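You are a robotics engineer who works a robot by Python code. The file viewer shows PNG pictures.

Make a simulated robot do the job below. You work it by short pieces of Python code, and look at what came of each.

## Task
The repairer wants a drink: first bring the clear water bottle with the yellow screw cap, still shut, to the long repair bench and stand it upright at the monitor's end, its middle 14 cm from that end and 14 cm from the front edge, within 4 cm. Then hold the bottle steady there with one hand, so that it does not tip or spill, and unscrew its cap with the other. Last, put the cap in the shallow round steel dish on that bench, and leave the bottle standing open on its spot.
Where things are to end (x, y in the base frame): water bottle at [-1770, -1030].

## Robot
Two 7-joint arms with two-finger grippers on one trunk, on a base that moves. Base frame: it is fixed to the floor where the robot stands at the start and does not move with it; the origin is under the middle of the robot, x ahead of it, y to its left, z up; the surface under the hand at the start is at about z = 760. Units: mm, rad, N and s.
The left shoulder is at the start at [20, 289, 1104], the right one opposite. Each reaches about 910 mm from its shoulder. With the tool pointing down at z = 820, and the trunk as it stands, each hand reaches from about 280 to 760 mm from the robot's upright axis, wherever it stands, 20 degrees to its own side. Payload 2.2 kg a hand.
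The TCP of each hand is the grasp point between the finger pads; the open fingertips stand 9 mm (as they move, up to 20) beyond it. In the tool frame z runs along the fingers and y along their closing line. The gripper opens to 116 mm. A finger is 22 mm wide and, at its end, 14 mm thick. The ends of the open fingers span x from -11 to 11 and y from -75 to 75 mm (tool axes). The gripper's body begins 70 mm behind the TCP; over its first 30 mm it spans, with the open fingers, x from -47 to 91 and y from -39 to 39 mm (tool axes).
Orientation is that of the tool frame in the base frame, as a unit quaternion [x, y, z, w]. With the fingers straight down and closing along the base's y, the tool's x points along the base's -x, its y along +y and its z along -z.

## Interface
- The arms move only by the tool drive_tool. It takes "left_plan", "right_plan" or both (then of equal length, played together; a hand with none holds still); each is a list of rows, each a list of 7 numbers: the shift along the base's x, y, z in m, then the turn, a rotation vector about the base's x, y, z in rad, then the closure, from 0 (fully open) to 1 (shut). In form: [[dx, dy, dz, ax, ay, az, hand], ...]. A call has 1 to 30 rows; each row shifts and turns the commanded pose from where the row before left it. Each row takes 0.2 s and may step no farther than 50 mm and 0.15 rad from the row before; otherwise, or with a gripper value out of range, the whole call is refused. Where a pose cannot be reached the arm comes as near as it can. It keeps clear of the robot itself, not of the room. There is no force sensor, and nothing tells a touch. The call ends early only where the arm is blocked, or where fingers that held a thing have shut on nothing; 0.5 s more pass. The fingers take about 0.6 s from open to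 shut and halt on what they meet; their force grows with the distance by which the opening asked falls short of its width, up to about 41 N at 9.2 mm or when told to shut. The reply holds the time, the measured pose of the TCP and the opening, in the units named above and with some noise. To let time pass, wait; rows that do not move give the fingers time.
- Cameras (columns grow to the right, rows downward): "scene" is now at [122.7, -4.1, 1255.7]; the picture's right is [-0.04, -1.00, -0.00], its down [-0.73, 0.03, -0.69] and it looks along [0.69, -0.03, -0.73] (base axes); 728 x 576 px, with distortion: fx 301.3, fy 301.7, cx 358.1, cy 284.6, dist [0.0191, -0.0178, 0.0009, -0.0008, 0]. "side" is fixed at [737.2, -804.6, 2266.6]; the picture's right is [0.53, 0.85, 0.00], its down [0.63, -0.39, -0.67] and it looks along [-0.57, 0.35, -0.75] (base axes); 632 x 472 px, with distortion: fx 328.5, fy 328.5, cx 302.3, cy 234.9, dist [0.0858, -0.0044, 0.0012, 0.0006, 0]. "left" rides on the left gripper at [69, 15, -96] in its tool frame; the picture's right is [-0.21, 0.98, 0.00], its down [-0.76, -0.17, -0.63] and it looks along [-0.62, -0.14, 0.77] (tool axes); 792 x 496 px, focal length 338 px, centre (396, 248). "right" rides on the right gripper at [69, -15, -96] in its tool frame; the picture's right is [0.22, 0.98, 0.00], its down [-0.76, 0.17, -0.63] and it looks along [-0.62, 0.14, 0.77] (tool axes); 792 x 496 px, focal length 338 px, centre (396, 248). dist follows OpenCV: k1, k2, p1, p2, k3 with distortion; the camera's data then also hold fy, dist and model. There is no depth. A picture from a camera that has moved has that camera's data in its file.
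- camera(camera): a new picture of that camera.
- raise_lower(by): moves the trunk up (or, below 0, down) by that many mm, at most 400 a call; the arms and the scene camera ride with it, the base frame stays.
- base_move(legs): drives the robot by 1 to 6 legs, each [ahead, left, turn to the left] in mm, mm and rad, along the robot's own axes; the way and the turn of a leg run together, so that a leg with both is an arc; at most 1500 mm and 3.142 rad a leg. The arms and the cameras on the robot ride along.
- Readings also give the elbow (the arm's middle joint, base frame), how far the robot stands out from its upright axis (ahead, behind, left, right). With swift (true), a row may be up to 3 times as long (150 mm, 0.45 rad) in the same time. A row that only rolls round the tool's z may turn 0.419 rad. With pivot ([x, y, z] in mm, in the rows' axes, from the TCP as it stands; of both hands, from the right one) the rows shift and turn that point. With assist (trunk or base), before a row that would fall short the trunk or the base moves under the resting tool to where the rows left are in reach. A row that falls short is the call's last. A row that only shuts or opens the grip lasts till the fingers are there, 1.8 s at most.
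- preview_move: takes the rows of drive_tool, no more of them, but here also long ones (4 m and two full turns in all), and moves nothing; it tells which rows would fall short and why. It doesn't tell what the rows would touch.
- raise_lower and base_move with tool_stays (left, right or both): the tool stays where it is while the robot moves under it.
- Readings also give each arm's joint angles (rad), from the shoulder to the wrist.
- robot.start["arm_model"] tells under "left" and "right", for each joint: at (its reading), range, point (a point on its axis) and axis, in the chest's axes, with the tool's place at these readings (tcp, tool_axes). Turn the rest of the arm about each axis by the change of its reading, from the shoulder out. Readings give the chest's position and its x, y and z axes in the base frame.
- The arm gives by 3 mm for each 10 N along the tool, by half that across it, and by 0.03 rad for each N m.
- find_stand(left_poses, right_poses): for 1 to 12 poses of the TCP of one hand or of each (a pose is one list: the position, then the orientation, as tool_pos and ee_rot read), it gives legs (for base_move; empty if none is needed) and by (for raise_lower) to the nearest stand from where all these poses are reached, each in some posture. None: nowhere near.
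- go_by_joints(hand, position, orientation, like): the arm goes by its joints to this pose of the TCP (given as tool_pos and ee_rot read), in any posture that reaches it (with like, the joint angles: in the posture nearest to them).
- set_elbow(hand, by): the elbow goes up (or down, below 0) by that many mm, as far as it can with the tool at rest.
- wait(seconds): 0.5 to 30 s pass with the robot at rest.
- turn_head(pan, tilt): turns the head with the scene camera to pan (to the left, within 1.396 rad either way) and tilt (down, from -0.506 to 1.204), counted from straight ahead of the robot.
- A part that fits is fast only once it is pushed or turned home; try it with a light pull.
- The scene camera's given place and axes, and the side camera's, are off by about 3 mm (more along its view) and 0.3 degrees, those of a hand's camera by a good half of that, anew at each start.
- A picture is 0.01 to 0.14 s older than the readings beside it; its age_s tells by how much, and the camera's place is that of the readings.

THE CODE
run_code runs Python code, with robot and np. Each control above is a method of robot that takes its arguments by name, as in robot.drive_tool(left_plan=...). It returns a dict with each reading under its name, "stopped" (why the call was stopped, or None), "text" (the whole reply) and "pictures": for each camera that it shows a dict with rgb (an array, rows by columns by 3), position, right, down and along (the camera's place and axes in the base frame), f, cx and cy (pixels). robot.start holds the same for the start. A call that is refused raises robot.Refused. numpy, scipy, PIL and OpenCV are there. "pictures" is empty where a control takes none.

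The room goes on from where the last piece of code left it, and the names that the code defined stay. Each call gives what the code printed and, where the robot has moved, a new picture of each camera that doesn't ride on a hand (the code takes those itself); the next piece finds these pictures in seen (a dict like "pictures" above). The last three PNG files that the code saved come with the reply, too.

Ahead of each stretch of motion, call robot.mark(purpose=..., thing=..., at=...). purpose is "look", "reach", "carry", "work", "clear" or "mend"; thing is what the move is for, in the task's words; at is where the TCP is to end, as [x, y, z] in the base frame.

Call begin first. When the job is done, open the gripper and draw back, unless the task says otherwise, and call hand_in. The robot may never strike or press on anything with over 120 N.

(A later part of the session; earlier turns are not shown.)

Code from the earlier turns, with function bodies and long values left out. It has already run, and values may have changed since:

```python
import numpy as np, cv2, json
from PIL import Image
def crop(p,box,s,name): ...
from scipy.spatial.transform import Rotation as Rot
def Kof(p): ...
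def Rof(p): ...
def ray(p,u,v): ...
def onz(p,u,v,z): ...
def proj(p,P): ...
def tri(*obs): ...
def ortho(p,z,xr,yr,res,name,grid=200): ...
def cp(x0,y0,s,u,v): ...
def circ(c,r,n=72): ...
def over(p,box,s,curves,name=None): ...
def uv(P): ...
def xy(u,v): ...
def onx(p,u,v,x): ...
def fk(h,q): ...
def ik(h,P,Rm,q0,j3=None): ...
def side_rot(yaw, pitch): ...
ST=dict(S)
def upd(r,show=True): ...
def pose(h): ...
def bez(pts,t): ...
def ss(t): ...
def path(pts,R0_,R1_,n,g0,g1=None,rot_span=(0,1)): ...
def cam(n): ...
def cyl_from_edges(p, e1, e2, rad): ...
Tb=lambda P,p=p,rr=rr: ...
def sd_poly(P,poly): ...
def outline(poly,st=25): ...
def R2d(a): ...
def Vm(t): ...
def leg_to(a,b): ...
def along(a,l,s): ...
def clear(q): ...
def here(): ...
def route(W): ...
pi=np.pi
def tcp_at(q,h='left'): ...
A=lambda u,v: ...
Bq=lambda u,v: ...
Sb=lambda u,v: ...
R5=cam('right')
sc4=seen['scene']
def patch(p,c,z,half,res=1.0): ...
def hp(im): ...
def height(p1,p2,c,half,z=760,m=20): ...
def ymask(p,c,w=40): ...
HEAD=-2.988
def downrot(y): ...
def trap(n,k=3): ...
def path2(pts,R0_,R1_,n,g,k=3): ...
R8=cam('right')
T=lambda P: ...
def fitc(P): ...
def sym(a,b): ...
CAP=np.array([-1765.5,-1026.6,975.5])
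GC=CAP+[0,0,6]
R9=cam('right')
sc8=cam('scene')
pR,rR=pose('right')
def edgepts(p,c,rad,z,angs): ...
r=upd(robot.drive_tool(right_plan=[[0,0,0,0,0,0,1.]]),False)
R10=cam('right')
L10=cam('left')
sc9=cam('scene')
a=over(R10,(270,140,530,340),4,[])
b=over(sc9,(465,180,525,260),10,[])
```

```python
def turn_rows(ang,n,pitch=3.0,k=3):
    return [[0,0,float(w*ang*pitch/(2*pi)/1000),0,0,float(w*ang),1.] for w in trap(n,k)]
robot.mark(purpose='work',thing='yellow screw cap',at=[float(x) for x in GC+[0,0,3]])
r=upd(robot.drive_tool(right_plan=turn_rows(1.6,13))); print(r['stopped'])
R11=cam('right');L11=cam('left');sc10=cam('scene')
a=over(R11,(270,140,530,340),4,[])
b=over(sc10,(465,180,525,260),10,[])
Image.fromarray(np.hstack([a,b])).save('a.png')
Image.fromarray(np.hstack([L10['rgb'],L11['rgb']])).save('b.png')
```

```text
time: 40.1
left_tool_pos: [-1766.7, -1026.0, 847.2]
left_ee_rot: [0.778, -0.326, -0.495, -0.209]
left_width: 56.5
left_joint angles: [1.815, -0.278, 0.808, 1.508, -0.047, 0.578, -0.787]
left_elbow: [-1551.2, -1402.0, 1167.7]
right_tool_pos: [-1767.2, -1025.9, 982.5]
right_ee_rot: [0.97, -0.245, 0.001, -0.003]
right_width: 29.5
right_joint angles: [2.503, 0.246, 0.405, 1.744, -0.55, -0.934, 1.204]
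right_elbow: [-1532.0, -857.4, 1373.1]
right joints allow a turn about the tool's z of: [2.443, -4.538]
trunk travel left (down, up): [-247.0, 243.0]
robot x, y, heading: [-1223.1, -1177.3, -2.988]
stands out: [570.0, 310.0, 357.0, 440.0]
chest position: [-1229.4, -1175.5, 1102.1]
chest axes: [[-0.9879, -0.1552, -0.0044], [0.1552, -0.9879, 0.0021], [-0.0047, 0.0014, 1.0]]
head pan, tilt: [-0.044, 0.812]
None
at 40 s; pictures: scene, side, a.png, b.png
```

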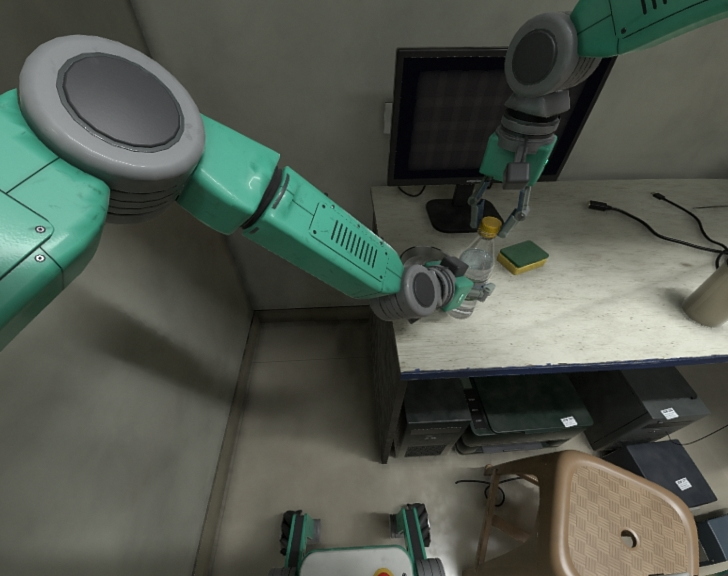

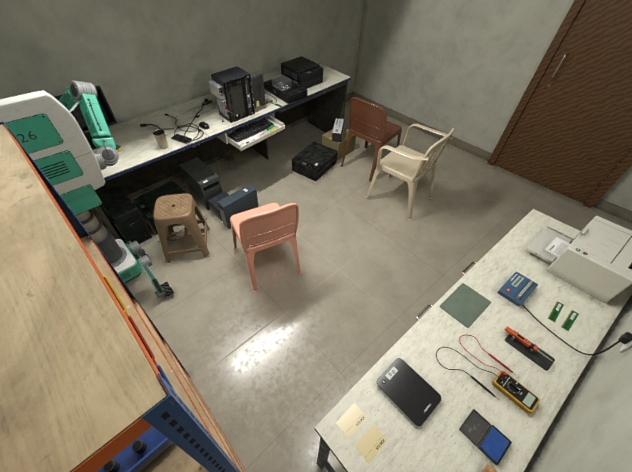

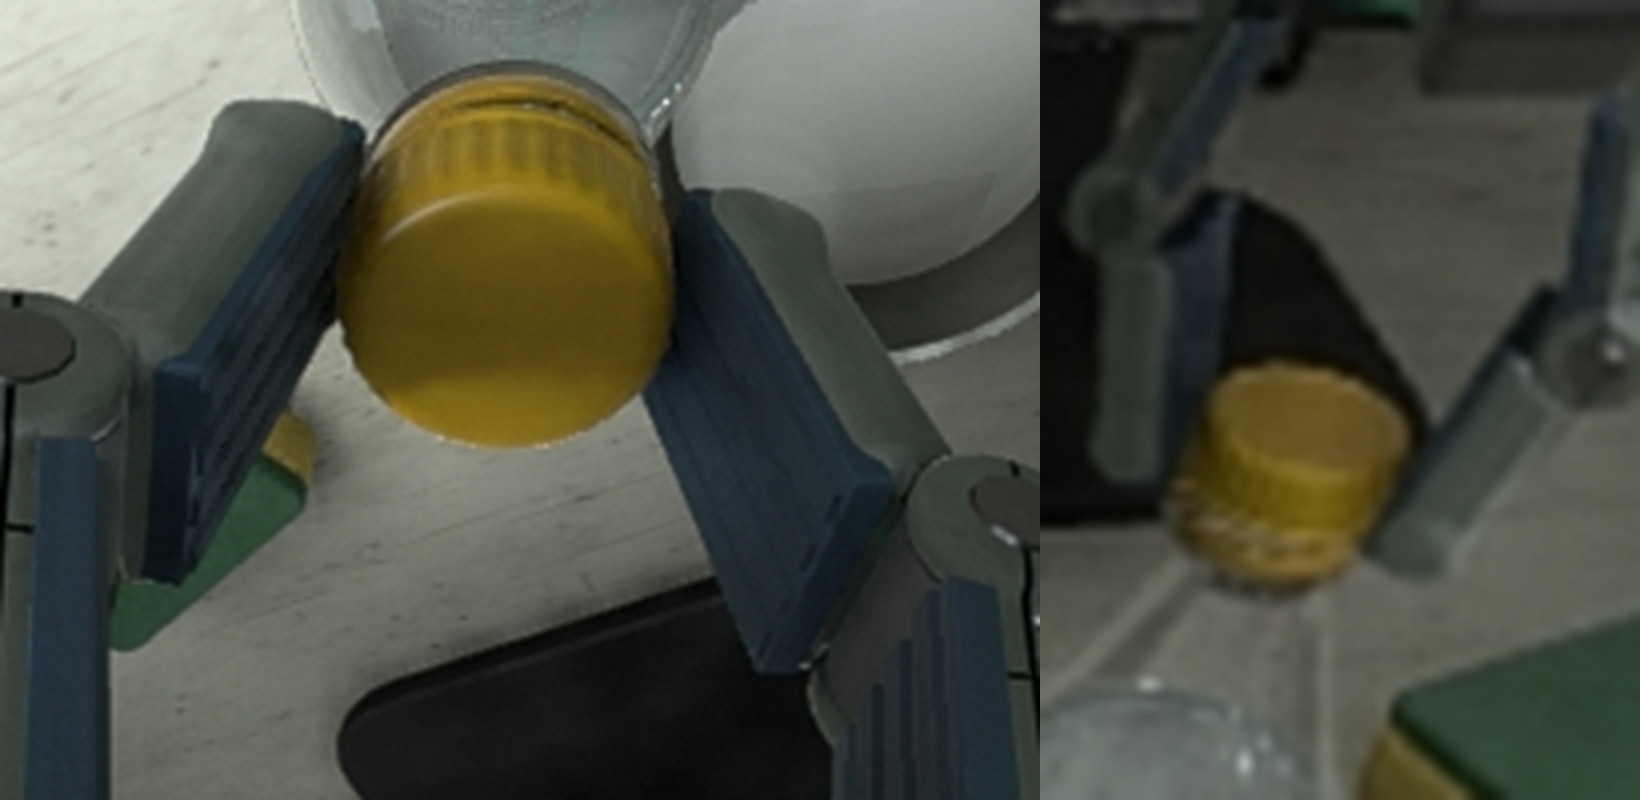

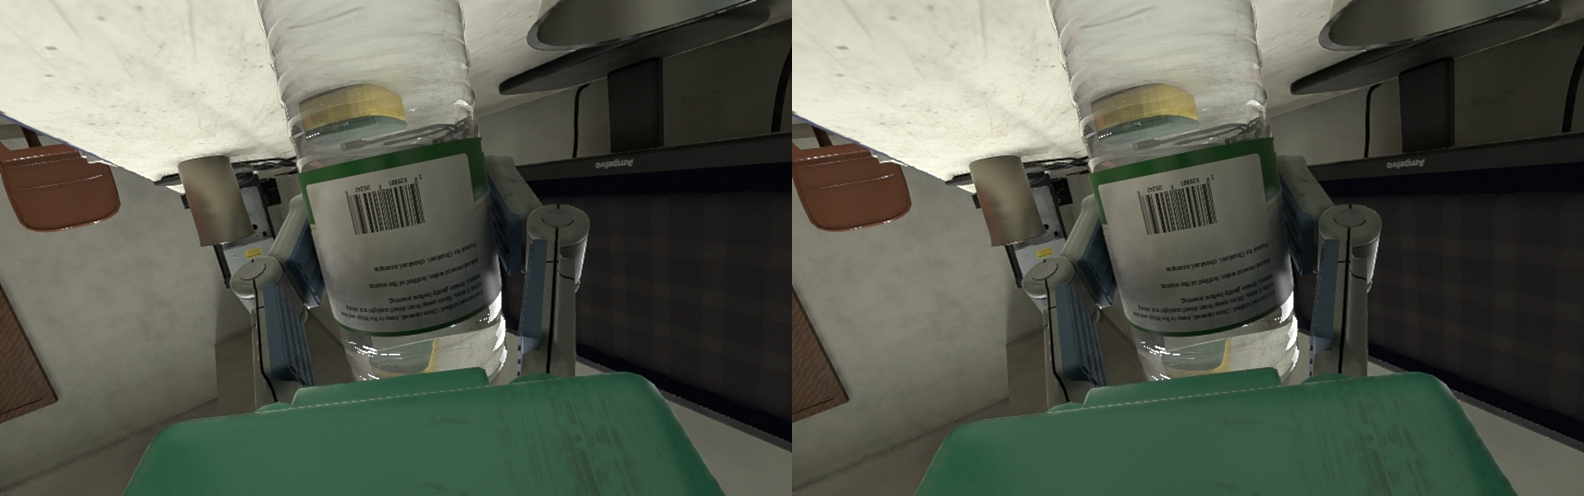

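```python
rows=turn_rows(4.15,30,pitch=4.0)
print(robot.preview_move(right_plan=rows)['text'])
robot.mark(purpose='work',thing='yellow screw cap',at=[float(x) for x in GC+[0,0,3.5]])
r=upd(robot.drive_tool(right_plan=rows)); print(r['stopped'])
R12=cam('right');L12=cam('left');sc11=cam('scene')
a=over(R12,(270,130,530,330),4,[])
b=over(sc11,(465,180,525,260),10,[])
Image.fromarray(np.hstack([a,b])).save('a.png')
Image.fromarray(np.hstack([L10['rgb'],L12['rgb']])).save('b.png')
```

```text
every row is in reach
time: 46.4
left_tool_pos: [-1766.6, -1026.1, 847.2]
left_ee_rot: [0.778, -0.325, -0.496, -0.209]
left_width: 56.5
left_joint angles: [1.813, -0.274, 0.81, 1.51, -0.052, 0.578, -0.785]
left_elbow: [-1553.2, -1400.3, 1165.6]
right_tool_pos: [-1767.2, -1027.3, 985.0]
right_ee_rot: [-0.253, 0.967, -0.003, 0.003]
right_width: 29.5
right_joint angles: [2.121, 0.639, 1.073, 1.74, -1.159, -1.367, -2.548]
right_elbow: [-1586.6, -746.2, 1253.1]
right joints allow a turn about the tool's z of: [6.283, -0.524]
trunk travel left (down, up): [-247.0, 243.0]
robot x, y, heading: [-1223.1, -1177.3, -2.988]
stands out: [599.0, 311.0, 357.0, 568.0]
chest position: [-1230.1, -1176.5, 1102.0]
chest axes: [[-0.9879, -0.1552, -0.0043], [0.1552, -0.9879, 0.0025], [-0.0046, 0.0018, 1.0]]
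head pan, tilt: [-0.044, 0.812]
None
at 46 s; pictures: scene, side, a.png, b.png
```

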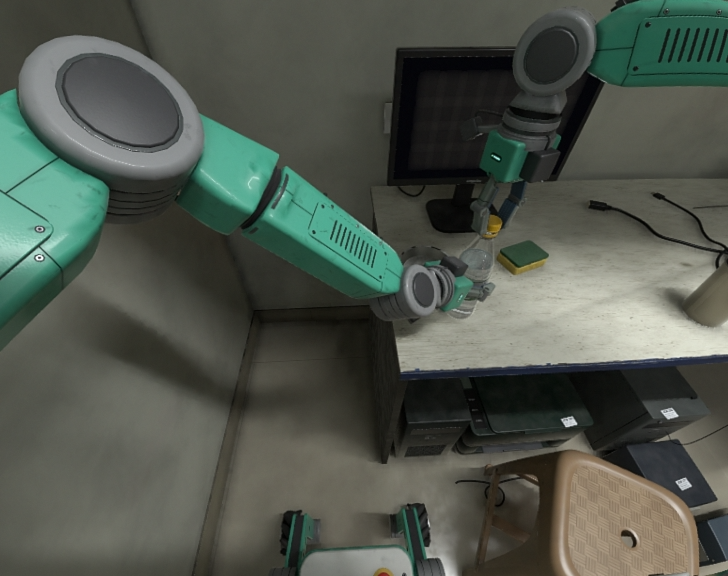

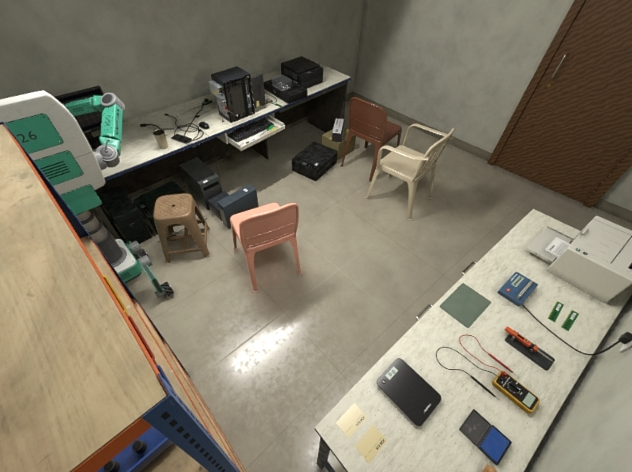

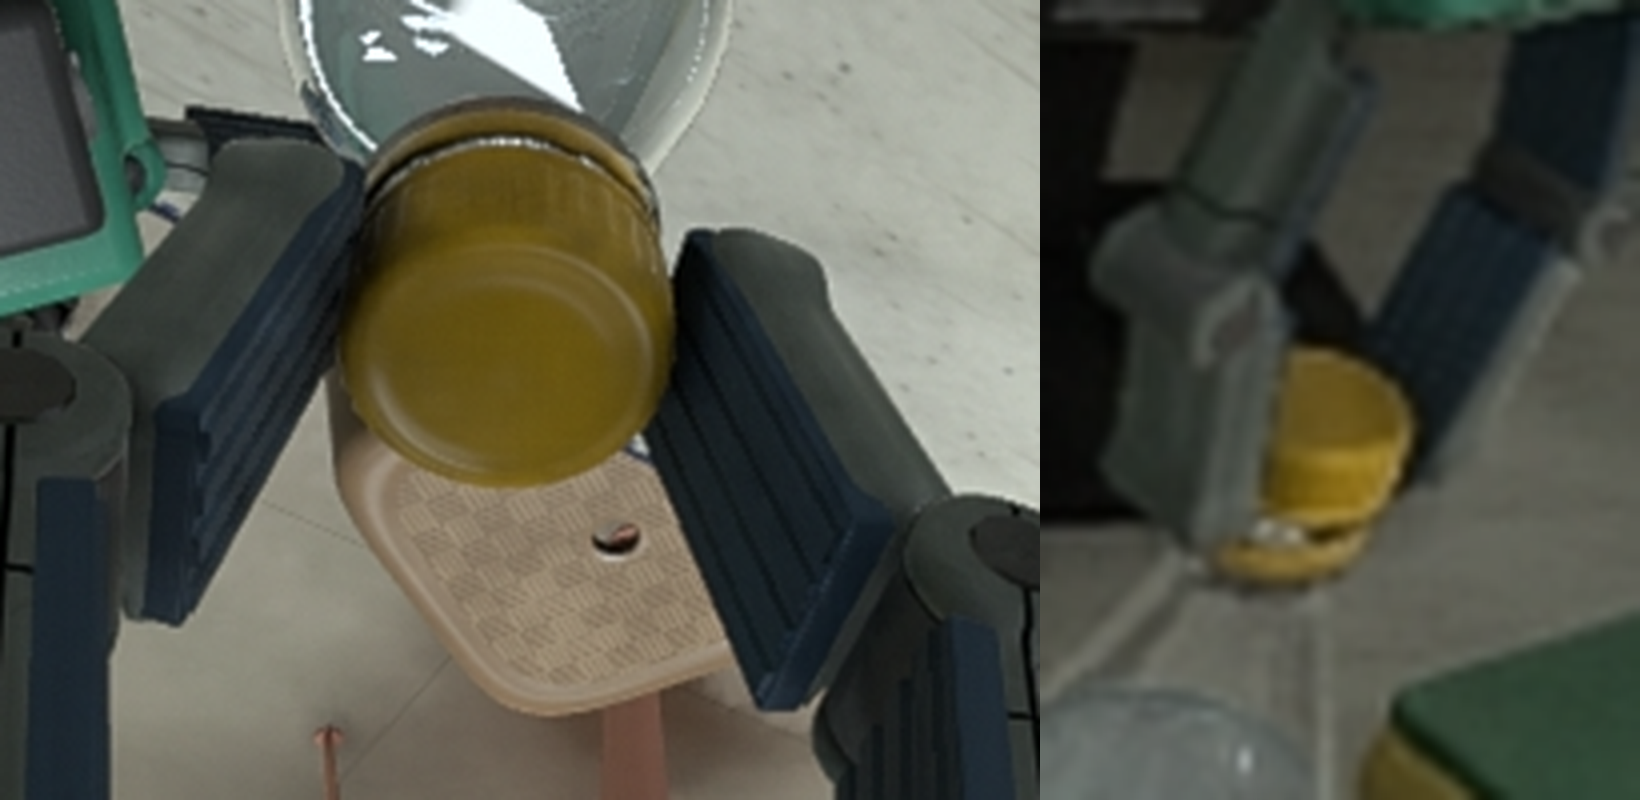

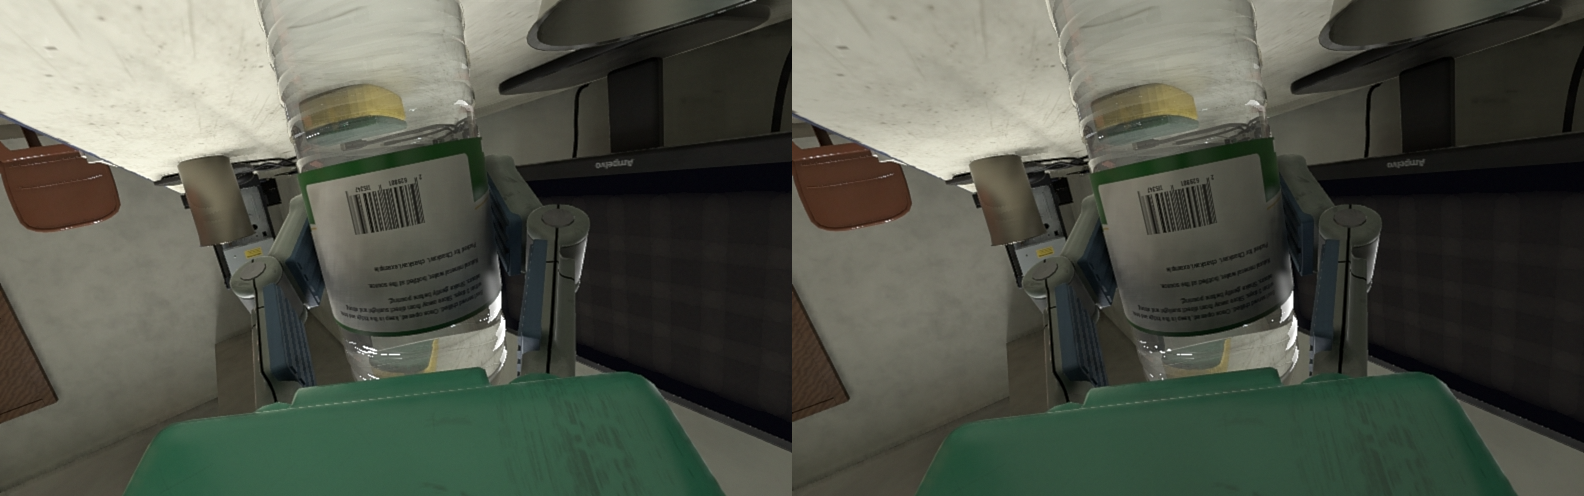

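```python
robot.mark(purpose='work',thing='yellow screw cap',at=[-1767.,-1027.,990.])
r=upd(robot.drive_tool(right_plan=[[0,0,.0025,0,0,0,1.]]*2),False); print(r['stopped'],ST['right_width'],ST['right_tool_pos'],ST['right_ee_rot'],ST['left_tool_pos'],ST['left_ee_rot'],ST['left_width'])
R13=cam('right');L13=cam('left');sc12=cam('scene')
a=over(R13,(270,130,530,330),4,[])
b=over(sc12,(465,180,525,260),10,[])
Image.fromarray(np.hstack([a,b])).save('a.png')
Image.fromarray(np.hstack([L12['rgb'],L13['rgb']])).save('b.png')
```

```text
None 29.5 [-1766.7, -1027.7, 991.6] [-0.251, 0.968, -0.003, 0.002] [-1766.6, -1026.1, 847.2] [0.778, -0.326, -0.495, -0.209] 56.5
at 47 s; pictures: scene, side, a.png, b.png
```

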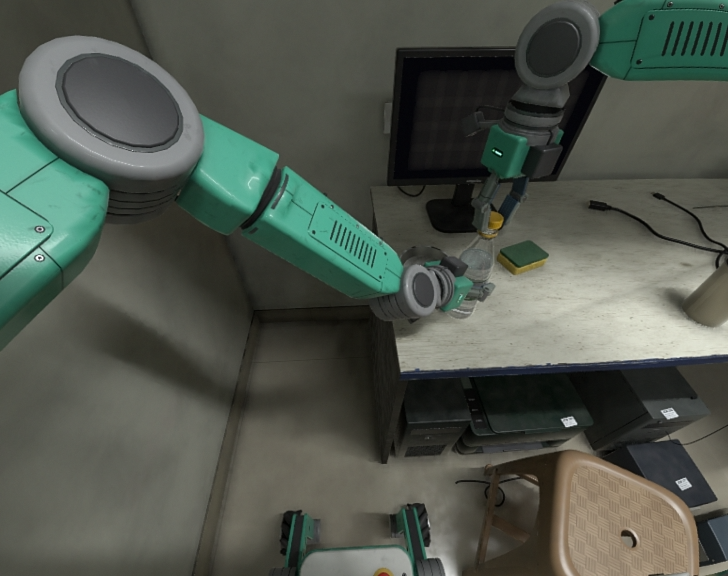

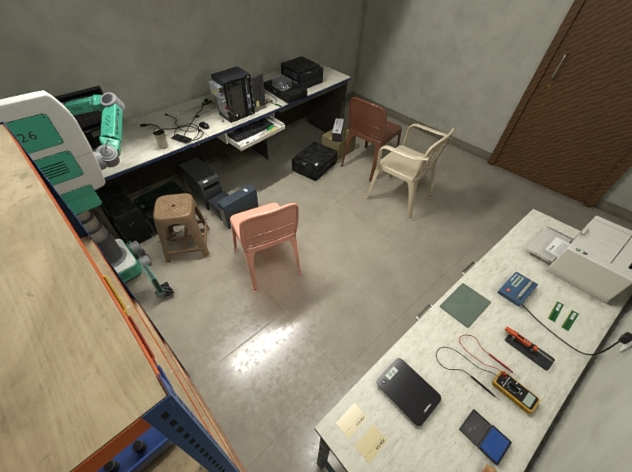

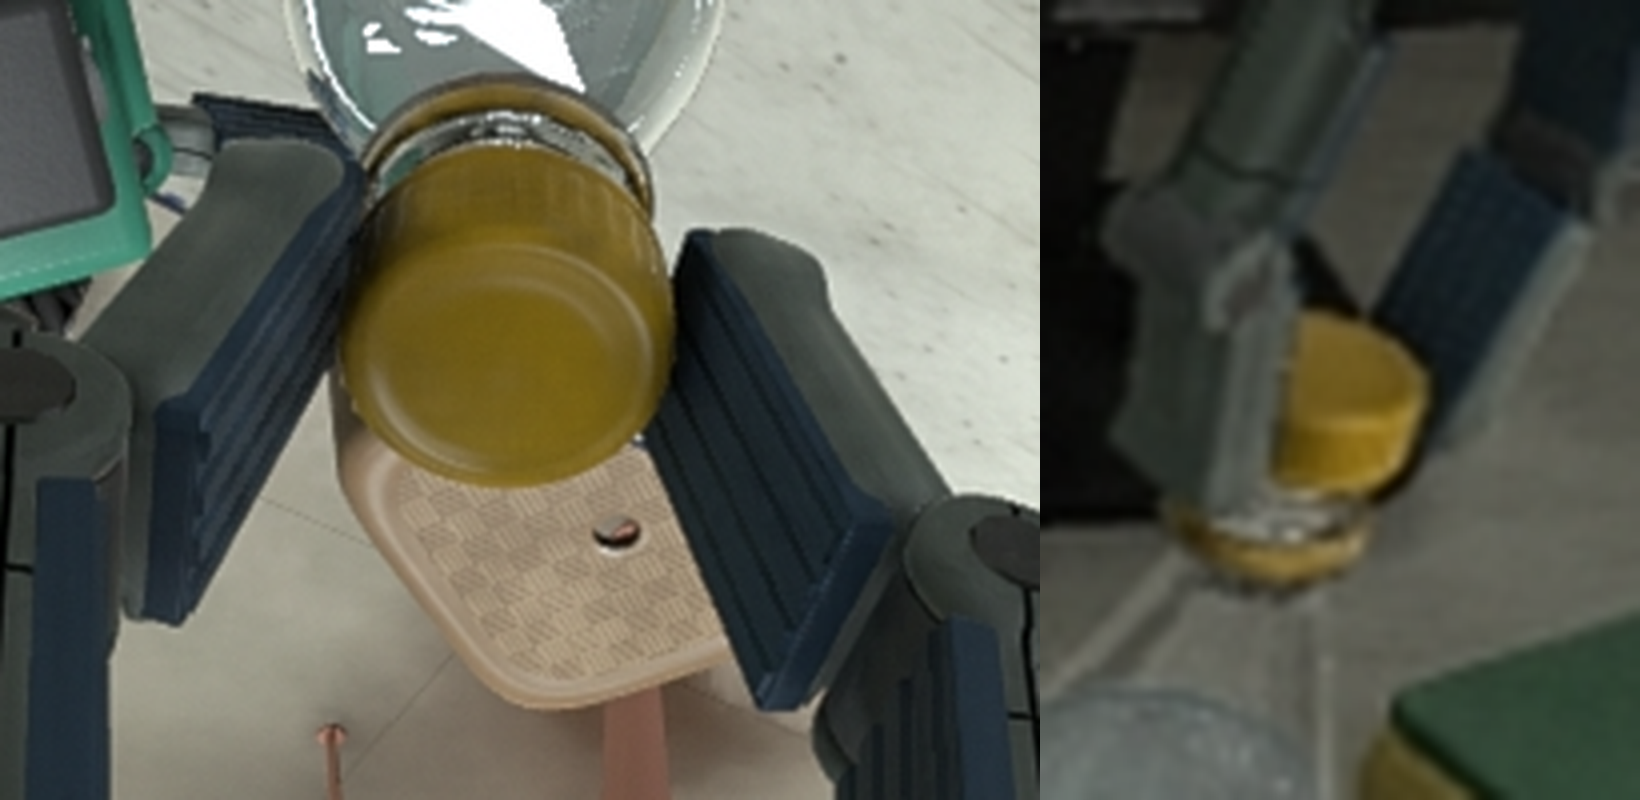

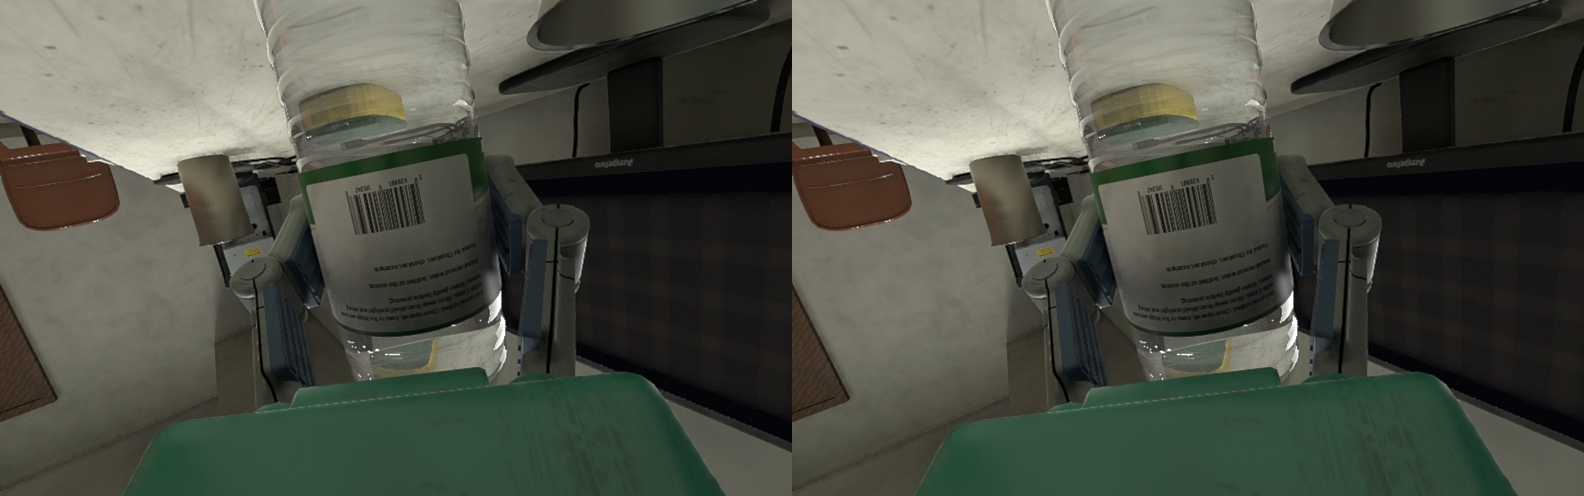

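```python
def chest(): return np.array(ST['chest position']),np.array(ST['chest axes']).T
def fkw(h,q):
    c,Rc=chest();p,R,pts=fk(h,q);return Rc@p+c,Rc@R,pts@Rc.T+c
qR=np.array(ST['right_joint angles']);print(fkw('right',qR)[0],ST['right_tool_pos'])
# dish from the hand pictures
def rimfit(p,pix,zs):
    for z in zs:
        c,ra=fitc([onz(p,*e,z) for e in pix]);print(z,c,uv(c),round(ra,1))
rimfit(R5,[(u/2-.5,v/2-.5) for u,v in [(622,452),(776,458),(690,395),(706,518),(645,497),(755,500),(750,415),(640,412)]],(785,790,795))
rimfit(sc4,[cp(385,230,8,u,v) for u,v in [(118,260),(553,300),(310,131),(375,423),(200,152),(490,195),(500,385),(220,385)]],(785,790,795))
DISH=xy(-2024,-780);print(DISH)
BT=np.array([-1766,-1027.])
bot=np.vstack([circ([*BT,z],ra,24) for z,ra in [(974,14),(957,16),(930,24),(900,32),(870,33),(830,33)]])
def segd(P,a,b):
    e=b-a;t=np.clip((P-a)@e/(e@e),0,1);return np.linalg.norm(P-a-t[:,None]*e,axis=1).min()
def armclear(q):
    p,R,pts=fkw('right',q);return round(segd(bot,pts[4],pts[5]),1),round(segd(bot,pts[5],p),1)
c,Rc=chest()
for du,dv,tilt in [(0,0,0),(-10,-15,0),(-10,-15,.12),(-10,-15,.2)]:
  for j3 in (0.0,0.2,0.4,0.6,0.8,1.07):
    P=np.array([*xy(-2024+du,-780+dv),784]);Rm=(Rot.from_rotvec(np.array([*xy(1,0),0])*tilt)*downrot(HEAD+np.radians(291-180))).as_matrix()
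    q,e=ik('right',Rc.T@(P-c),Rc.T@Rm,qR+[0,0,0,0,0,0,1],j3);print(du,dv,tilt,q,round(e,3),armclear(q),fkw('right',q)[2][3],uv(fkw('right',q)[2][5]))
```

```text
[-1763.56  -1027.2     993.889] [-1766.7, -1027.7, 991.6]
785 [-1872.318 -1091.192] [-2022.25   -778.961] 61.3
790 [-1868.603 -1090.667] [-2018.499  -779.033] 60.7
795 [-1864.889 -1090.141] [-2014.748  -779.106] 60.0
785 [-1873.025 -1095.161] [-2023.58   -782.766] 61.3
790 [-1867.425 -1096.198] [-2018.217  -784.681] 60.6
795 [-1861.826 -1097.235] [-2012.855  -786.597] 60.0
[-1873.88  -1092.497]
0 0 0 [ 1.938 -0.196  0.     1.125  0.094 -0.808 -1.816] 0.0 (np.float64(92.3), np.float64(93.6)) [-1620.103 -1017.908  1201.179] [-2024.004  -779.942]
0 0 0 [ 1.926 -0.077  0.2    1.125 -0.224 -0.817 -1.638] 0.0 (np.float64(89.9), np.float64(93.6)) [-1631.812  -982.421  1199.393] [-2024.009  -779.943]
0 0 0 [ 1.89   0.037  0.4    1.125 -0.527 -0.864 -1.477] 0.0 (np.float64(86.4), np.float64(93.6)) [-1641.565  -947.972  1189.172] [-2024.013  -779.944]
0 0 0 [ 1.834  0.139  0.6    1.125 -0.794 -0.941 -1.351] 0.0 (np.float64(81.8), np.float64(93.6)) [-1648.724  -917.101  1171.693] [-2024.017  -779.946]
0 0 0 [ 1.761  0.225  0.8    1.124 -1.024 -1.036 -1.263] 0.0 (np.float64(76.1), np.float64(93.6)) [-1653.09   -891.428  1148.812] [-2024.02   -779.948]
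0 0 0 [ 1.643  0.309  1.07   1.124 -1.287 -1.176 -1.194] 0.0 (np.float64(66.9), np.float64(93.6)) [-1654.806  -866.1    1112.607] [-2024.022  -779.949]
-10 -15 0 [ 1.904 -0.216  0.     1.045  0.09  -0.854 -1.79 ] 0.0 (np.float64(100.8), np.float64(108.6)) [-1620.786 -1025.034  1188.974] [-2034.005  -794.943]
-10 -15 0 [ 1.893 -0.106  0.2    1.044 -0.209 -0.861 -1.633] 0.0 (np.float64(97.4), np.float64(108.6)) [-1632.033  -993.255  1187.439] [-2034.009  -794.943]
-10 -15 0 [ 1.86  -0.001  0.4    1.044 -0.498 -0.902 -1.489] 0.0 (np.float64(92.9), np.float64(108.6)) [-1641.607  -962.199  1178.386] [-2034.013  -794.945]
-10 -15 0 [ 1.808  0.093  0.6    1.044 -0.76  -0.971 -1.372] 0.0 (np.float64(87.1), np.float64(108.6)) [-1648.88   -934.044  1162.686] [-2034.016  -794.946]
-10 -15 0 [ 1.741  0.173  0.8    1.044 -0.991 -1.057 -1.287] 0.0 (np.float64(80.1), np.float64(108.6)) [-1653.582  -910.307  1141.833] [-2034.019  -794.948]
-10 -15 0 [ 1.63   0.253  1.07   1.044 -1.262 -1.188 -1.218] 0.0 (np.float64(68.9), np.float64(108.6)) [-1655.918  -886.536  1108.309] [-2034.022  -794.949]
-10 -15 0.12 [ 1.888 -0.257  0.     1.008 -0.05  -0.899 -1.66 ] 0.0 (np.float64(110.3), np.float64(110.9)) [-1616.577 -1039.073  1182.348] [-2034.008  -819.797]
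-10 -15 0.12 [ 1.877 -0.152  0.2    1.008 -0.335 -0.921 -1.518] 0.0 (np.float64(105.4), np.float64(110.9)) [-1628.513 -1009.229  1181.206] [-2034.012  -819.798]
-10 -15 0.12 [ 1.845 -0.05   0.4    1.008 -0.607 -0.973 -1.392] 0.0 (np.float64(99.1), np.float64(110.9)) [-1638.91   -979.784  1172.88 ] [-2034.015  -819.799]
-10 -15 0.12 [ 1.795  0.042  0.6    1.008 -0.856 -1.049 -1.293] 0.0 (np.float64(91.5), np.float64(110.9)) [-1647.06   -952.803  1158.058] [-2034.019  -819.801]
-10 -15 0.12 [ 1.729  0.12   0.8    1.008 -1.078 -1.139 -1.223] 0.0 (np.float64(82.4), np.float64(110.9)) [-1652.596  -929.809  1138.064] [-2034.021  -819.802]
-10 -15 0.12 [ 1.622  0.198  1.07   1.008 -1.345 -1.273 -1.169] 0.0 (np.float64(68.3), np.float64(110.9)) [-1655.84   -906.53   1105.504] [-2034.022  -819.803]
-10 -15 0.2 [ 1.871 -0.282  0.     0.977 -0.139 -0.94  -1.581] 0.0 (np.float64(116.7), np.float64(112.3)) [-1614.064 -1047.814  1176.005] [-2034.01  -836.19]
-10 -15 0.2 [ 1.861 -0.181  0.2    0.977 -0.412 -0.97  -1.451] 0.0 (np.float64(110.9), np.float64(112.3)) [-1626.239 -1019.505  1175.039] [-2034.014  -836.191]
-10 -15 0.2 [ 1.83  -0.083  0.4    0.977 -0.673 -1.028 -1.338] 0.0 (np.float64(103.5), np.float64(112.3)) [-1636.964  -991.414  1167.193] [-2034.017  -836.192]
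-10 -15 0.2 [ 1.781  0.007  0.6    0.977 -0.913 -1.106 -1.25 ] 0.0 (np.float64(94.5), np.float64(112.3)) [-1645.501  -965.491  1153.043] [-2034.019  -836.194]
-10 -15 0.2 [ 1.717  0.083  0.8    0.977 -1.131 -1.198 -1.189] 0.0 (np.float64(84.1), np.float64(112.3)) [-1651.43   -943.234  1133.78 ] [-2034.021  -836.195]
-10 -15 0.2 [ 1.612  0.16   1.07   0.977 -1.397 -1.331 -1.145] 0.0 (np.float64(68.2), np.float64(112.3)) [-1655.122  -920.525  1102.156] [-2034.023  -836.196]
at 47 s; pictures: none, as the robot has not moved
```

```python
pR,rR=pose('right');pL,rL=pose('left')
DP=np.array([*xy(-2025,-791),783.]);D1=DP+[0,0,75]
RD=downrot(HEAD+np.radians(295-180))
print((RD*rR.inv()).as_rotvec())
lift=[[0,0,d,0,0,0,1.] for d in (.003,.006,.008)]
p1=pR+[0,0,17]
ctrlR=[p1,p1+[0,0,25],np.array([*DP[:2],1050]),np.array([*DP[:2],1010]),D1]
n=19;rv=(RD*rR.inv()).as_rotvec();wr=np.r_[trap(14),np.zeros(n-14)]
tt=np.linspace(0,1,400);C=np.array([bez(ctrlR,t) for t in tt]);sl=np.r_[0,np.cumsum(np.linalg.norm(np.diff(C,axis=0),axis=1))]
sp=np.array([9,10,11,12,13,14,15,16,17,18,19,20,20,20,19,17,13,9,4.]);sp=np.cumsum(sp)/sp.sum()*sl[-1]
Pw=np.vstack([p1,np.stack([np.interp(sp,sl,C[:,k]) for k in range(3)],1)])
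rowsR=lift+[[float(x) for x in (*(d/1000),*(rv*w),1.)] for d,w in zip(np.diff(Pw,axis=0),wr)]
boxes=[((-11,-30,0),(11,30,20)),((-15.5,-15.5,6),(15.5,15.5,20)),((-13,-42,-70),(13,42,0)),((-47,-39,-130),(91,39,-70))]
def handclear(p,R):
    q=R.inv().apply(bot-p);return min(np.linalg.norm(np.maximum(np.maximum(np.array(a)-q,q-np.array(b)),0),axis=1).min() for a,b in boxes)
p=pR.copy();R=rR;out=[]
for w in rowsR: p=p+np.array(w[:3])*1000;R=Rot.from_rotvec(w[3:6])*R;out.append(round(handclear(p,R)))
print(out,p)
az=rL.apply([0,0,1]);ahL=az*[1,1,0]/np.linalg.norm(az[:2])
LB=pL-ahL*135+[0,0,45]
rowsL=[[0,0,0,0,0,0,g] for g in (1,1,1,1,.5,.42,.3,.15,0,0,0)]+path2([pL,LB],rL,rL,9,0.)+[[0,0,0,0,0,0,0.]]*2
print(len(rowsL),len(rowsR))
for j3 in (0.6,0.8,1.0):
    q,e=ik('left',Rc.T@(LB-c),Rc.T@rL.as_matrix(),np.array(ST['left_joint angles']),j3);print(q,e,uv(fkw('left',q)[2][3]))
print(robot.preview_move(left_plan=rowsL,right_plan=rowsR)['text'])
```

```text
[ 0.008  0.001 -1.488]
[0, 6, 14, 22, 27, 31, 34, 37, 42, 47, 55, 61, 62, 66, 67, 64, 60, 57, 58, 57, 57, 57] [-1873.115 -1103.516   858.   ]
max step 0.0236 0.0
22 22
[ 2.234 -0.319  0.6    2.053 -0.219  0.889 -0.268] 7.418510805975285e-06 [-1702.766 -1122.284]
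[ 2.006 -0.051  0.8    2.053 -0.096  0.828 -0.757] 4.250745568108093e-06 [-1756.863 -1211.994]
[ 1.789  0.122  1.     2.053  0.024  0.817 -1.165] 5.540300895506848e-06 [-1778.801 -1271.267]
every row is in reach
at 47 s; pictures: scene, side
```

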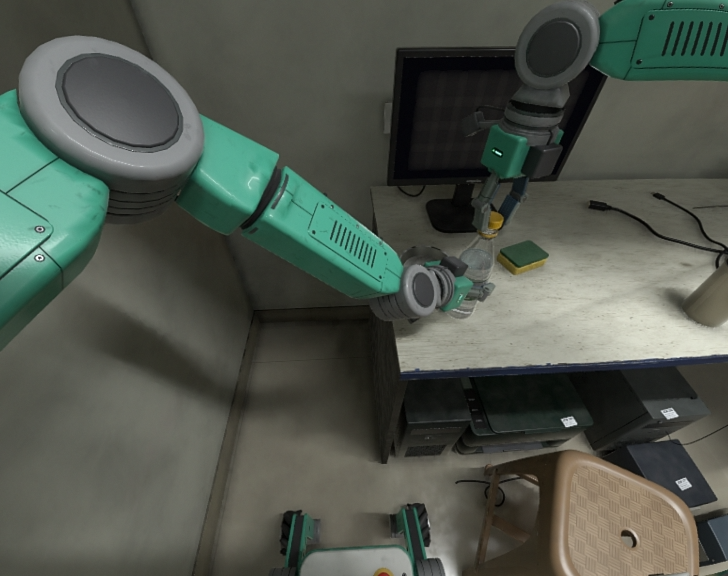

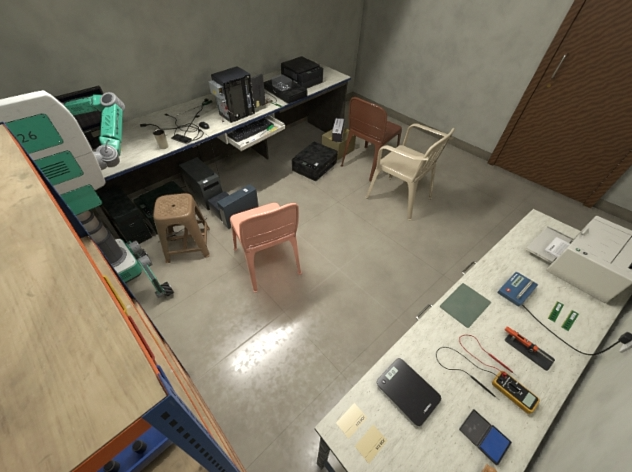

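```python
robot.mark(purpose='carry',thing='yellow screw cap',at=[float(x) for x in DP])
r=upd(robot.drive_tool(left_plan=rowsL,right_plan=rowsR)); print(r['stopped'])
R14=cam('right');L14=cam('left');sc13=cam('scene')
pR,rR=pose('right')
a=over(R14,(0,0,792,496),1.5,[circ([*DISH,762],51),circ([*DISH,785],61),circ([*pR[:2],762],15.3)],'a.png')
over(sc13,(340,100,600,380),4,[],'b.png')
crop(L14,(0,0,792,496),1.3,'c.png')
print(armclear(ST['right_joint angles']))
```

```text
time: 51.9
left_tool_pos: [-1672.2, -1122.5, 891.2]
left_ee_rot: [0.779, -0.326, -0.494, -0.209]
left_width: 114.4
left_joint angles: [2.009, -0.051, 0.806, 2.061, -0.084, 0.833, -0.77]
left_elbow: [-1538.4, -1478.6, 1236.6]
right_tool_pos: [-1873.1, -1102.6, 857.1]
right_ee_rot: [0.468, 0.884, 0.001, 0.001]
right_width: 29.5
right_joint angles: [1.874, 0.253, 0.869, 1.187, -1.023, -1.145, -1.302]
right_elbow: [-1645.9, -886.0, 1190.9]
left joints allow a turn about the tool's z of: [0.873, -5.411]
right joints allow a turn about the tool's z of: [5.061, -1.745]
trunk travel left (down, up): [-247.0, 243.0]
robot x, y, heading: [-1223.1, -1177.3, -2.988]
stands out: [697.0, 310.0, 354.0, 443.0]
chest position: [-1230.1, -1178.3, 1102.5]
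chest axes: [[-0.9879, -0.1552, -0.0048], [0.1552, -0.9879, 0.0012], [-0.005, 0.0004, 1.0]]
head pan, tilt: [-0.044, 0.812]
None
(np.float64(133.4), np.float64(96.1))
at 52 s; pictures: scene, side, a.png, b.png, c.png
```

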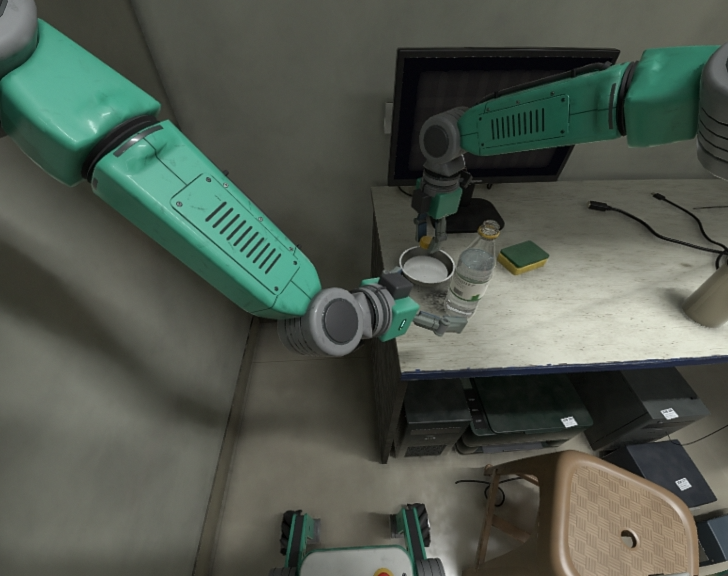

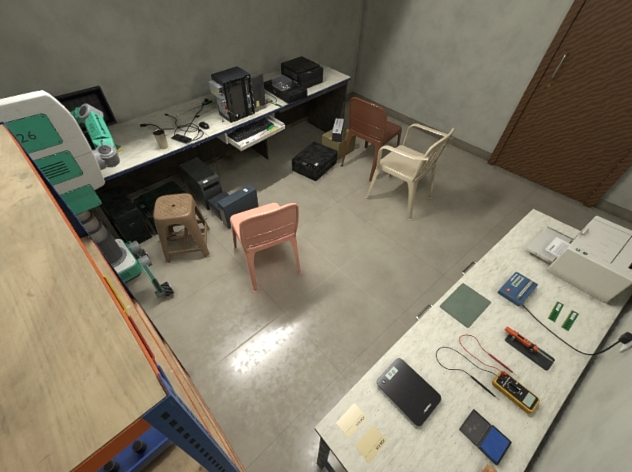

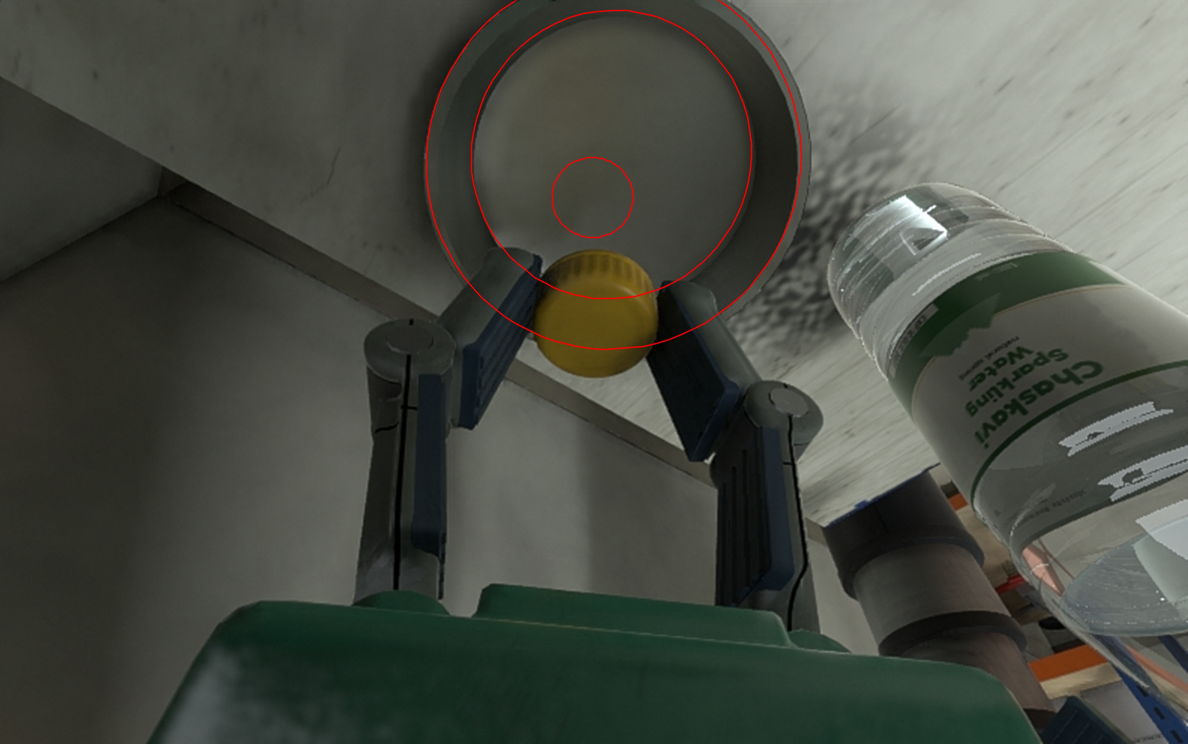

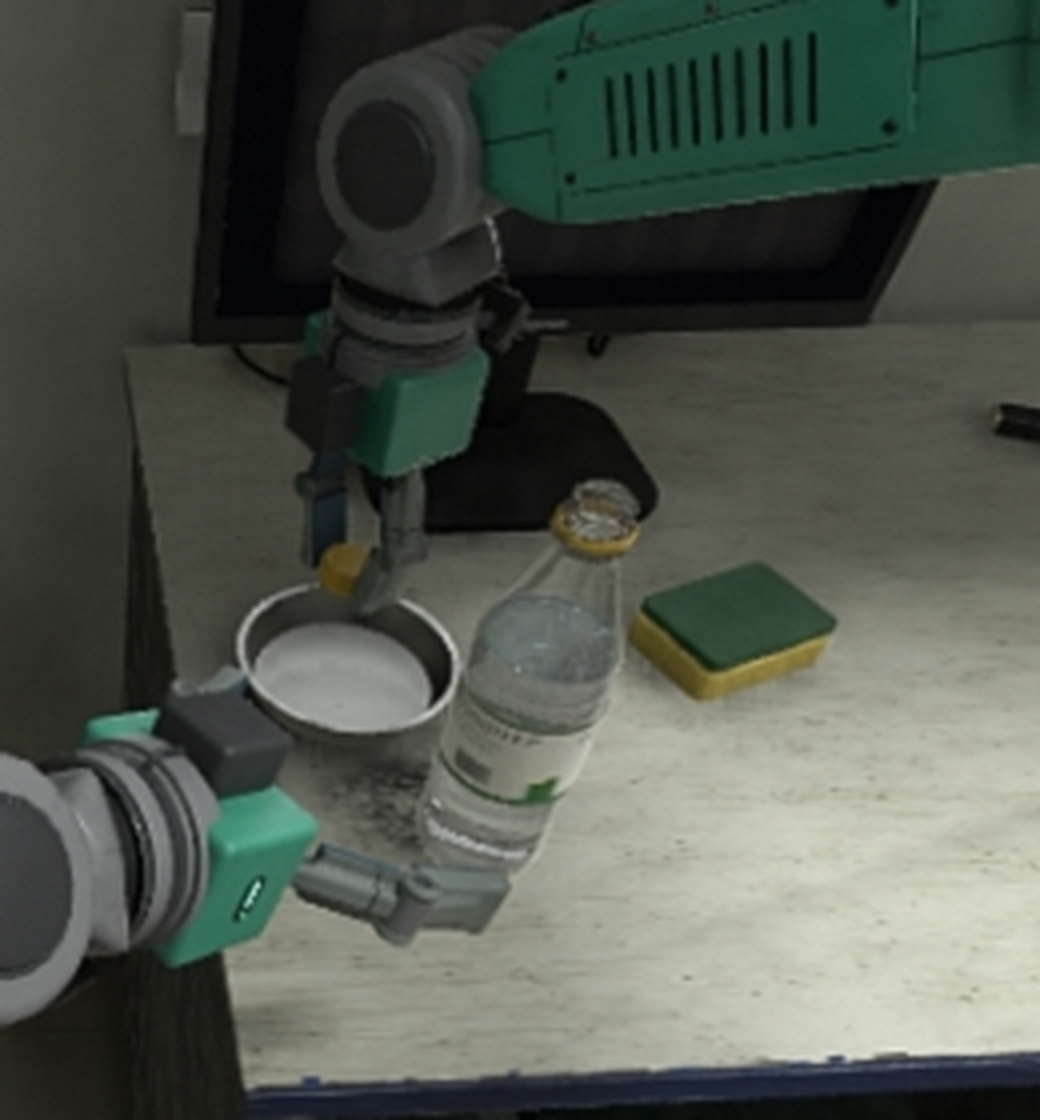

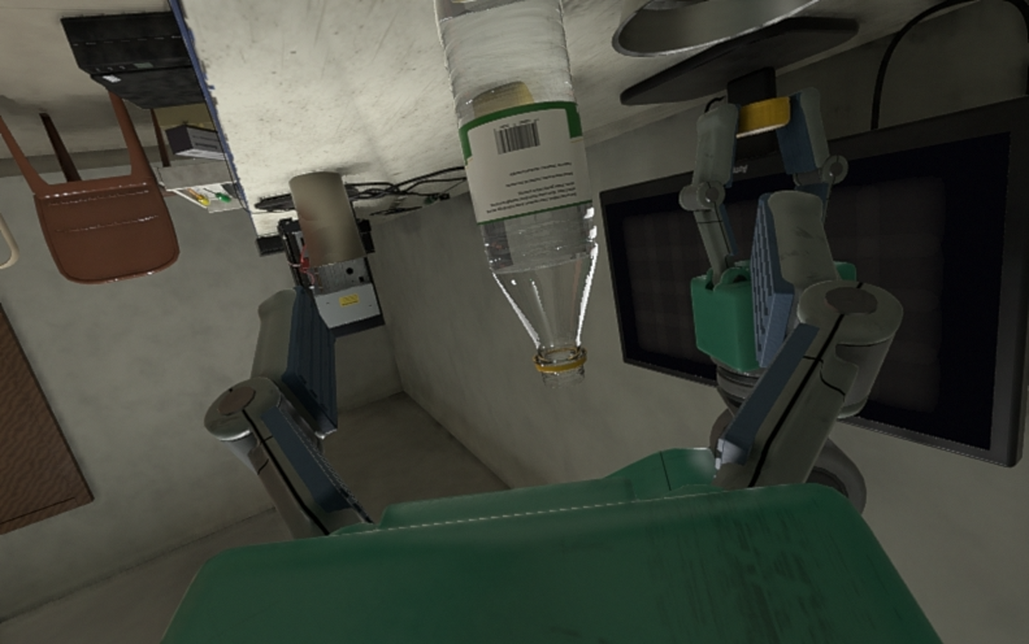

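```python
DP2=np.array([*xy(-2023,-789),783.])
robot.mark(purpose='carry',thing='yellow screw cap',at=[float(x) for x in DP2])
r=upd(robot.drive_tool(right_plan=path2([pR,DP2+[0,0,15],DP2],rR,rR,7,1.)),False); print(r['stopped'],ST['right_tool_pos'],ST['right_width'],armclear(ST['right_joint angles']))
R15=cam('right');L15=cam('left');sc14=cam('scene')
pR,rR=pose('right')
over(R15,(0,0,792,496),1.5,[circ([*DISH,762],51),circ([*DISH,785],61)],'a.png')
over(sc14,(340,100,600,380),4,[],'b.png')
crop(L15,(0,0,792,496),1.3,'c.png')
```

```text
max step 0.018 0.0
None [-1870.5, -1101.7, 785.0] 29.5 (np.float64(77.0), np.float64(93.8))
at 54 s; pictures: scene, side, a.png, b.png, c.png
```

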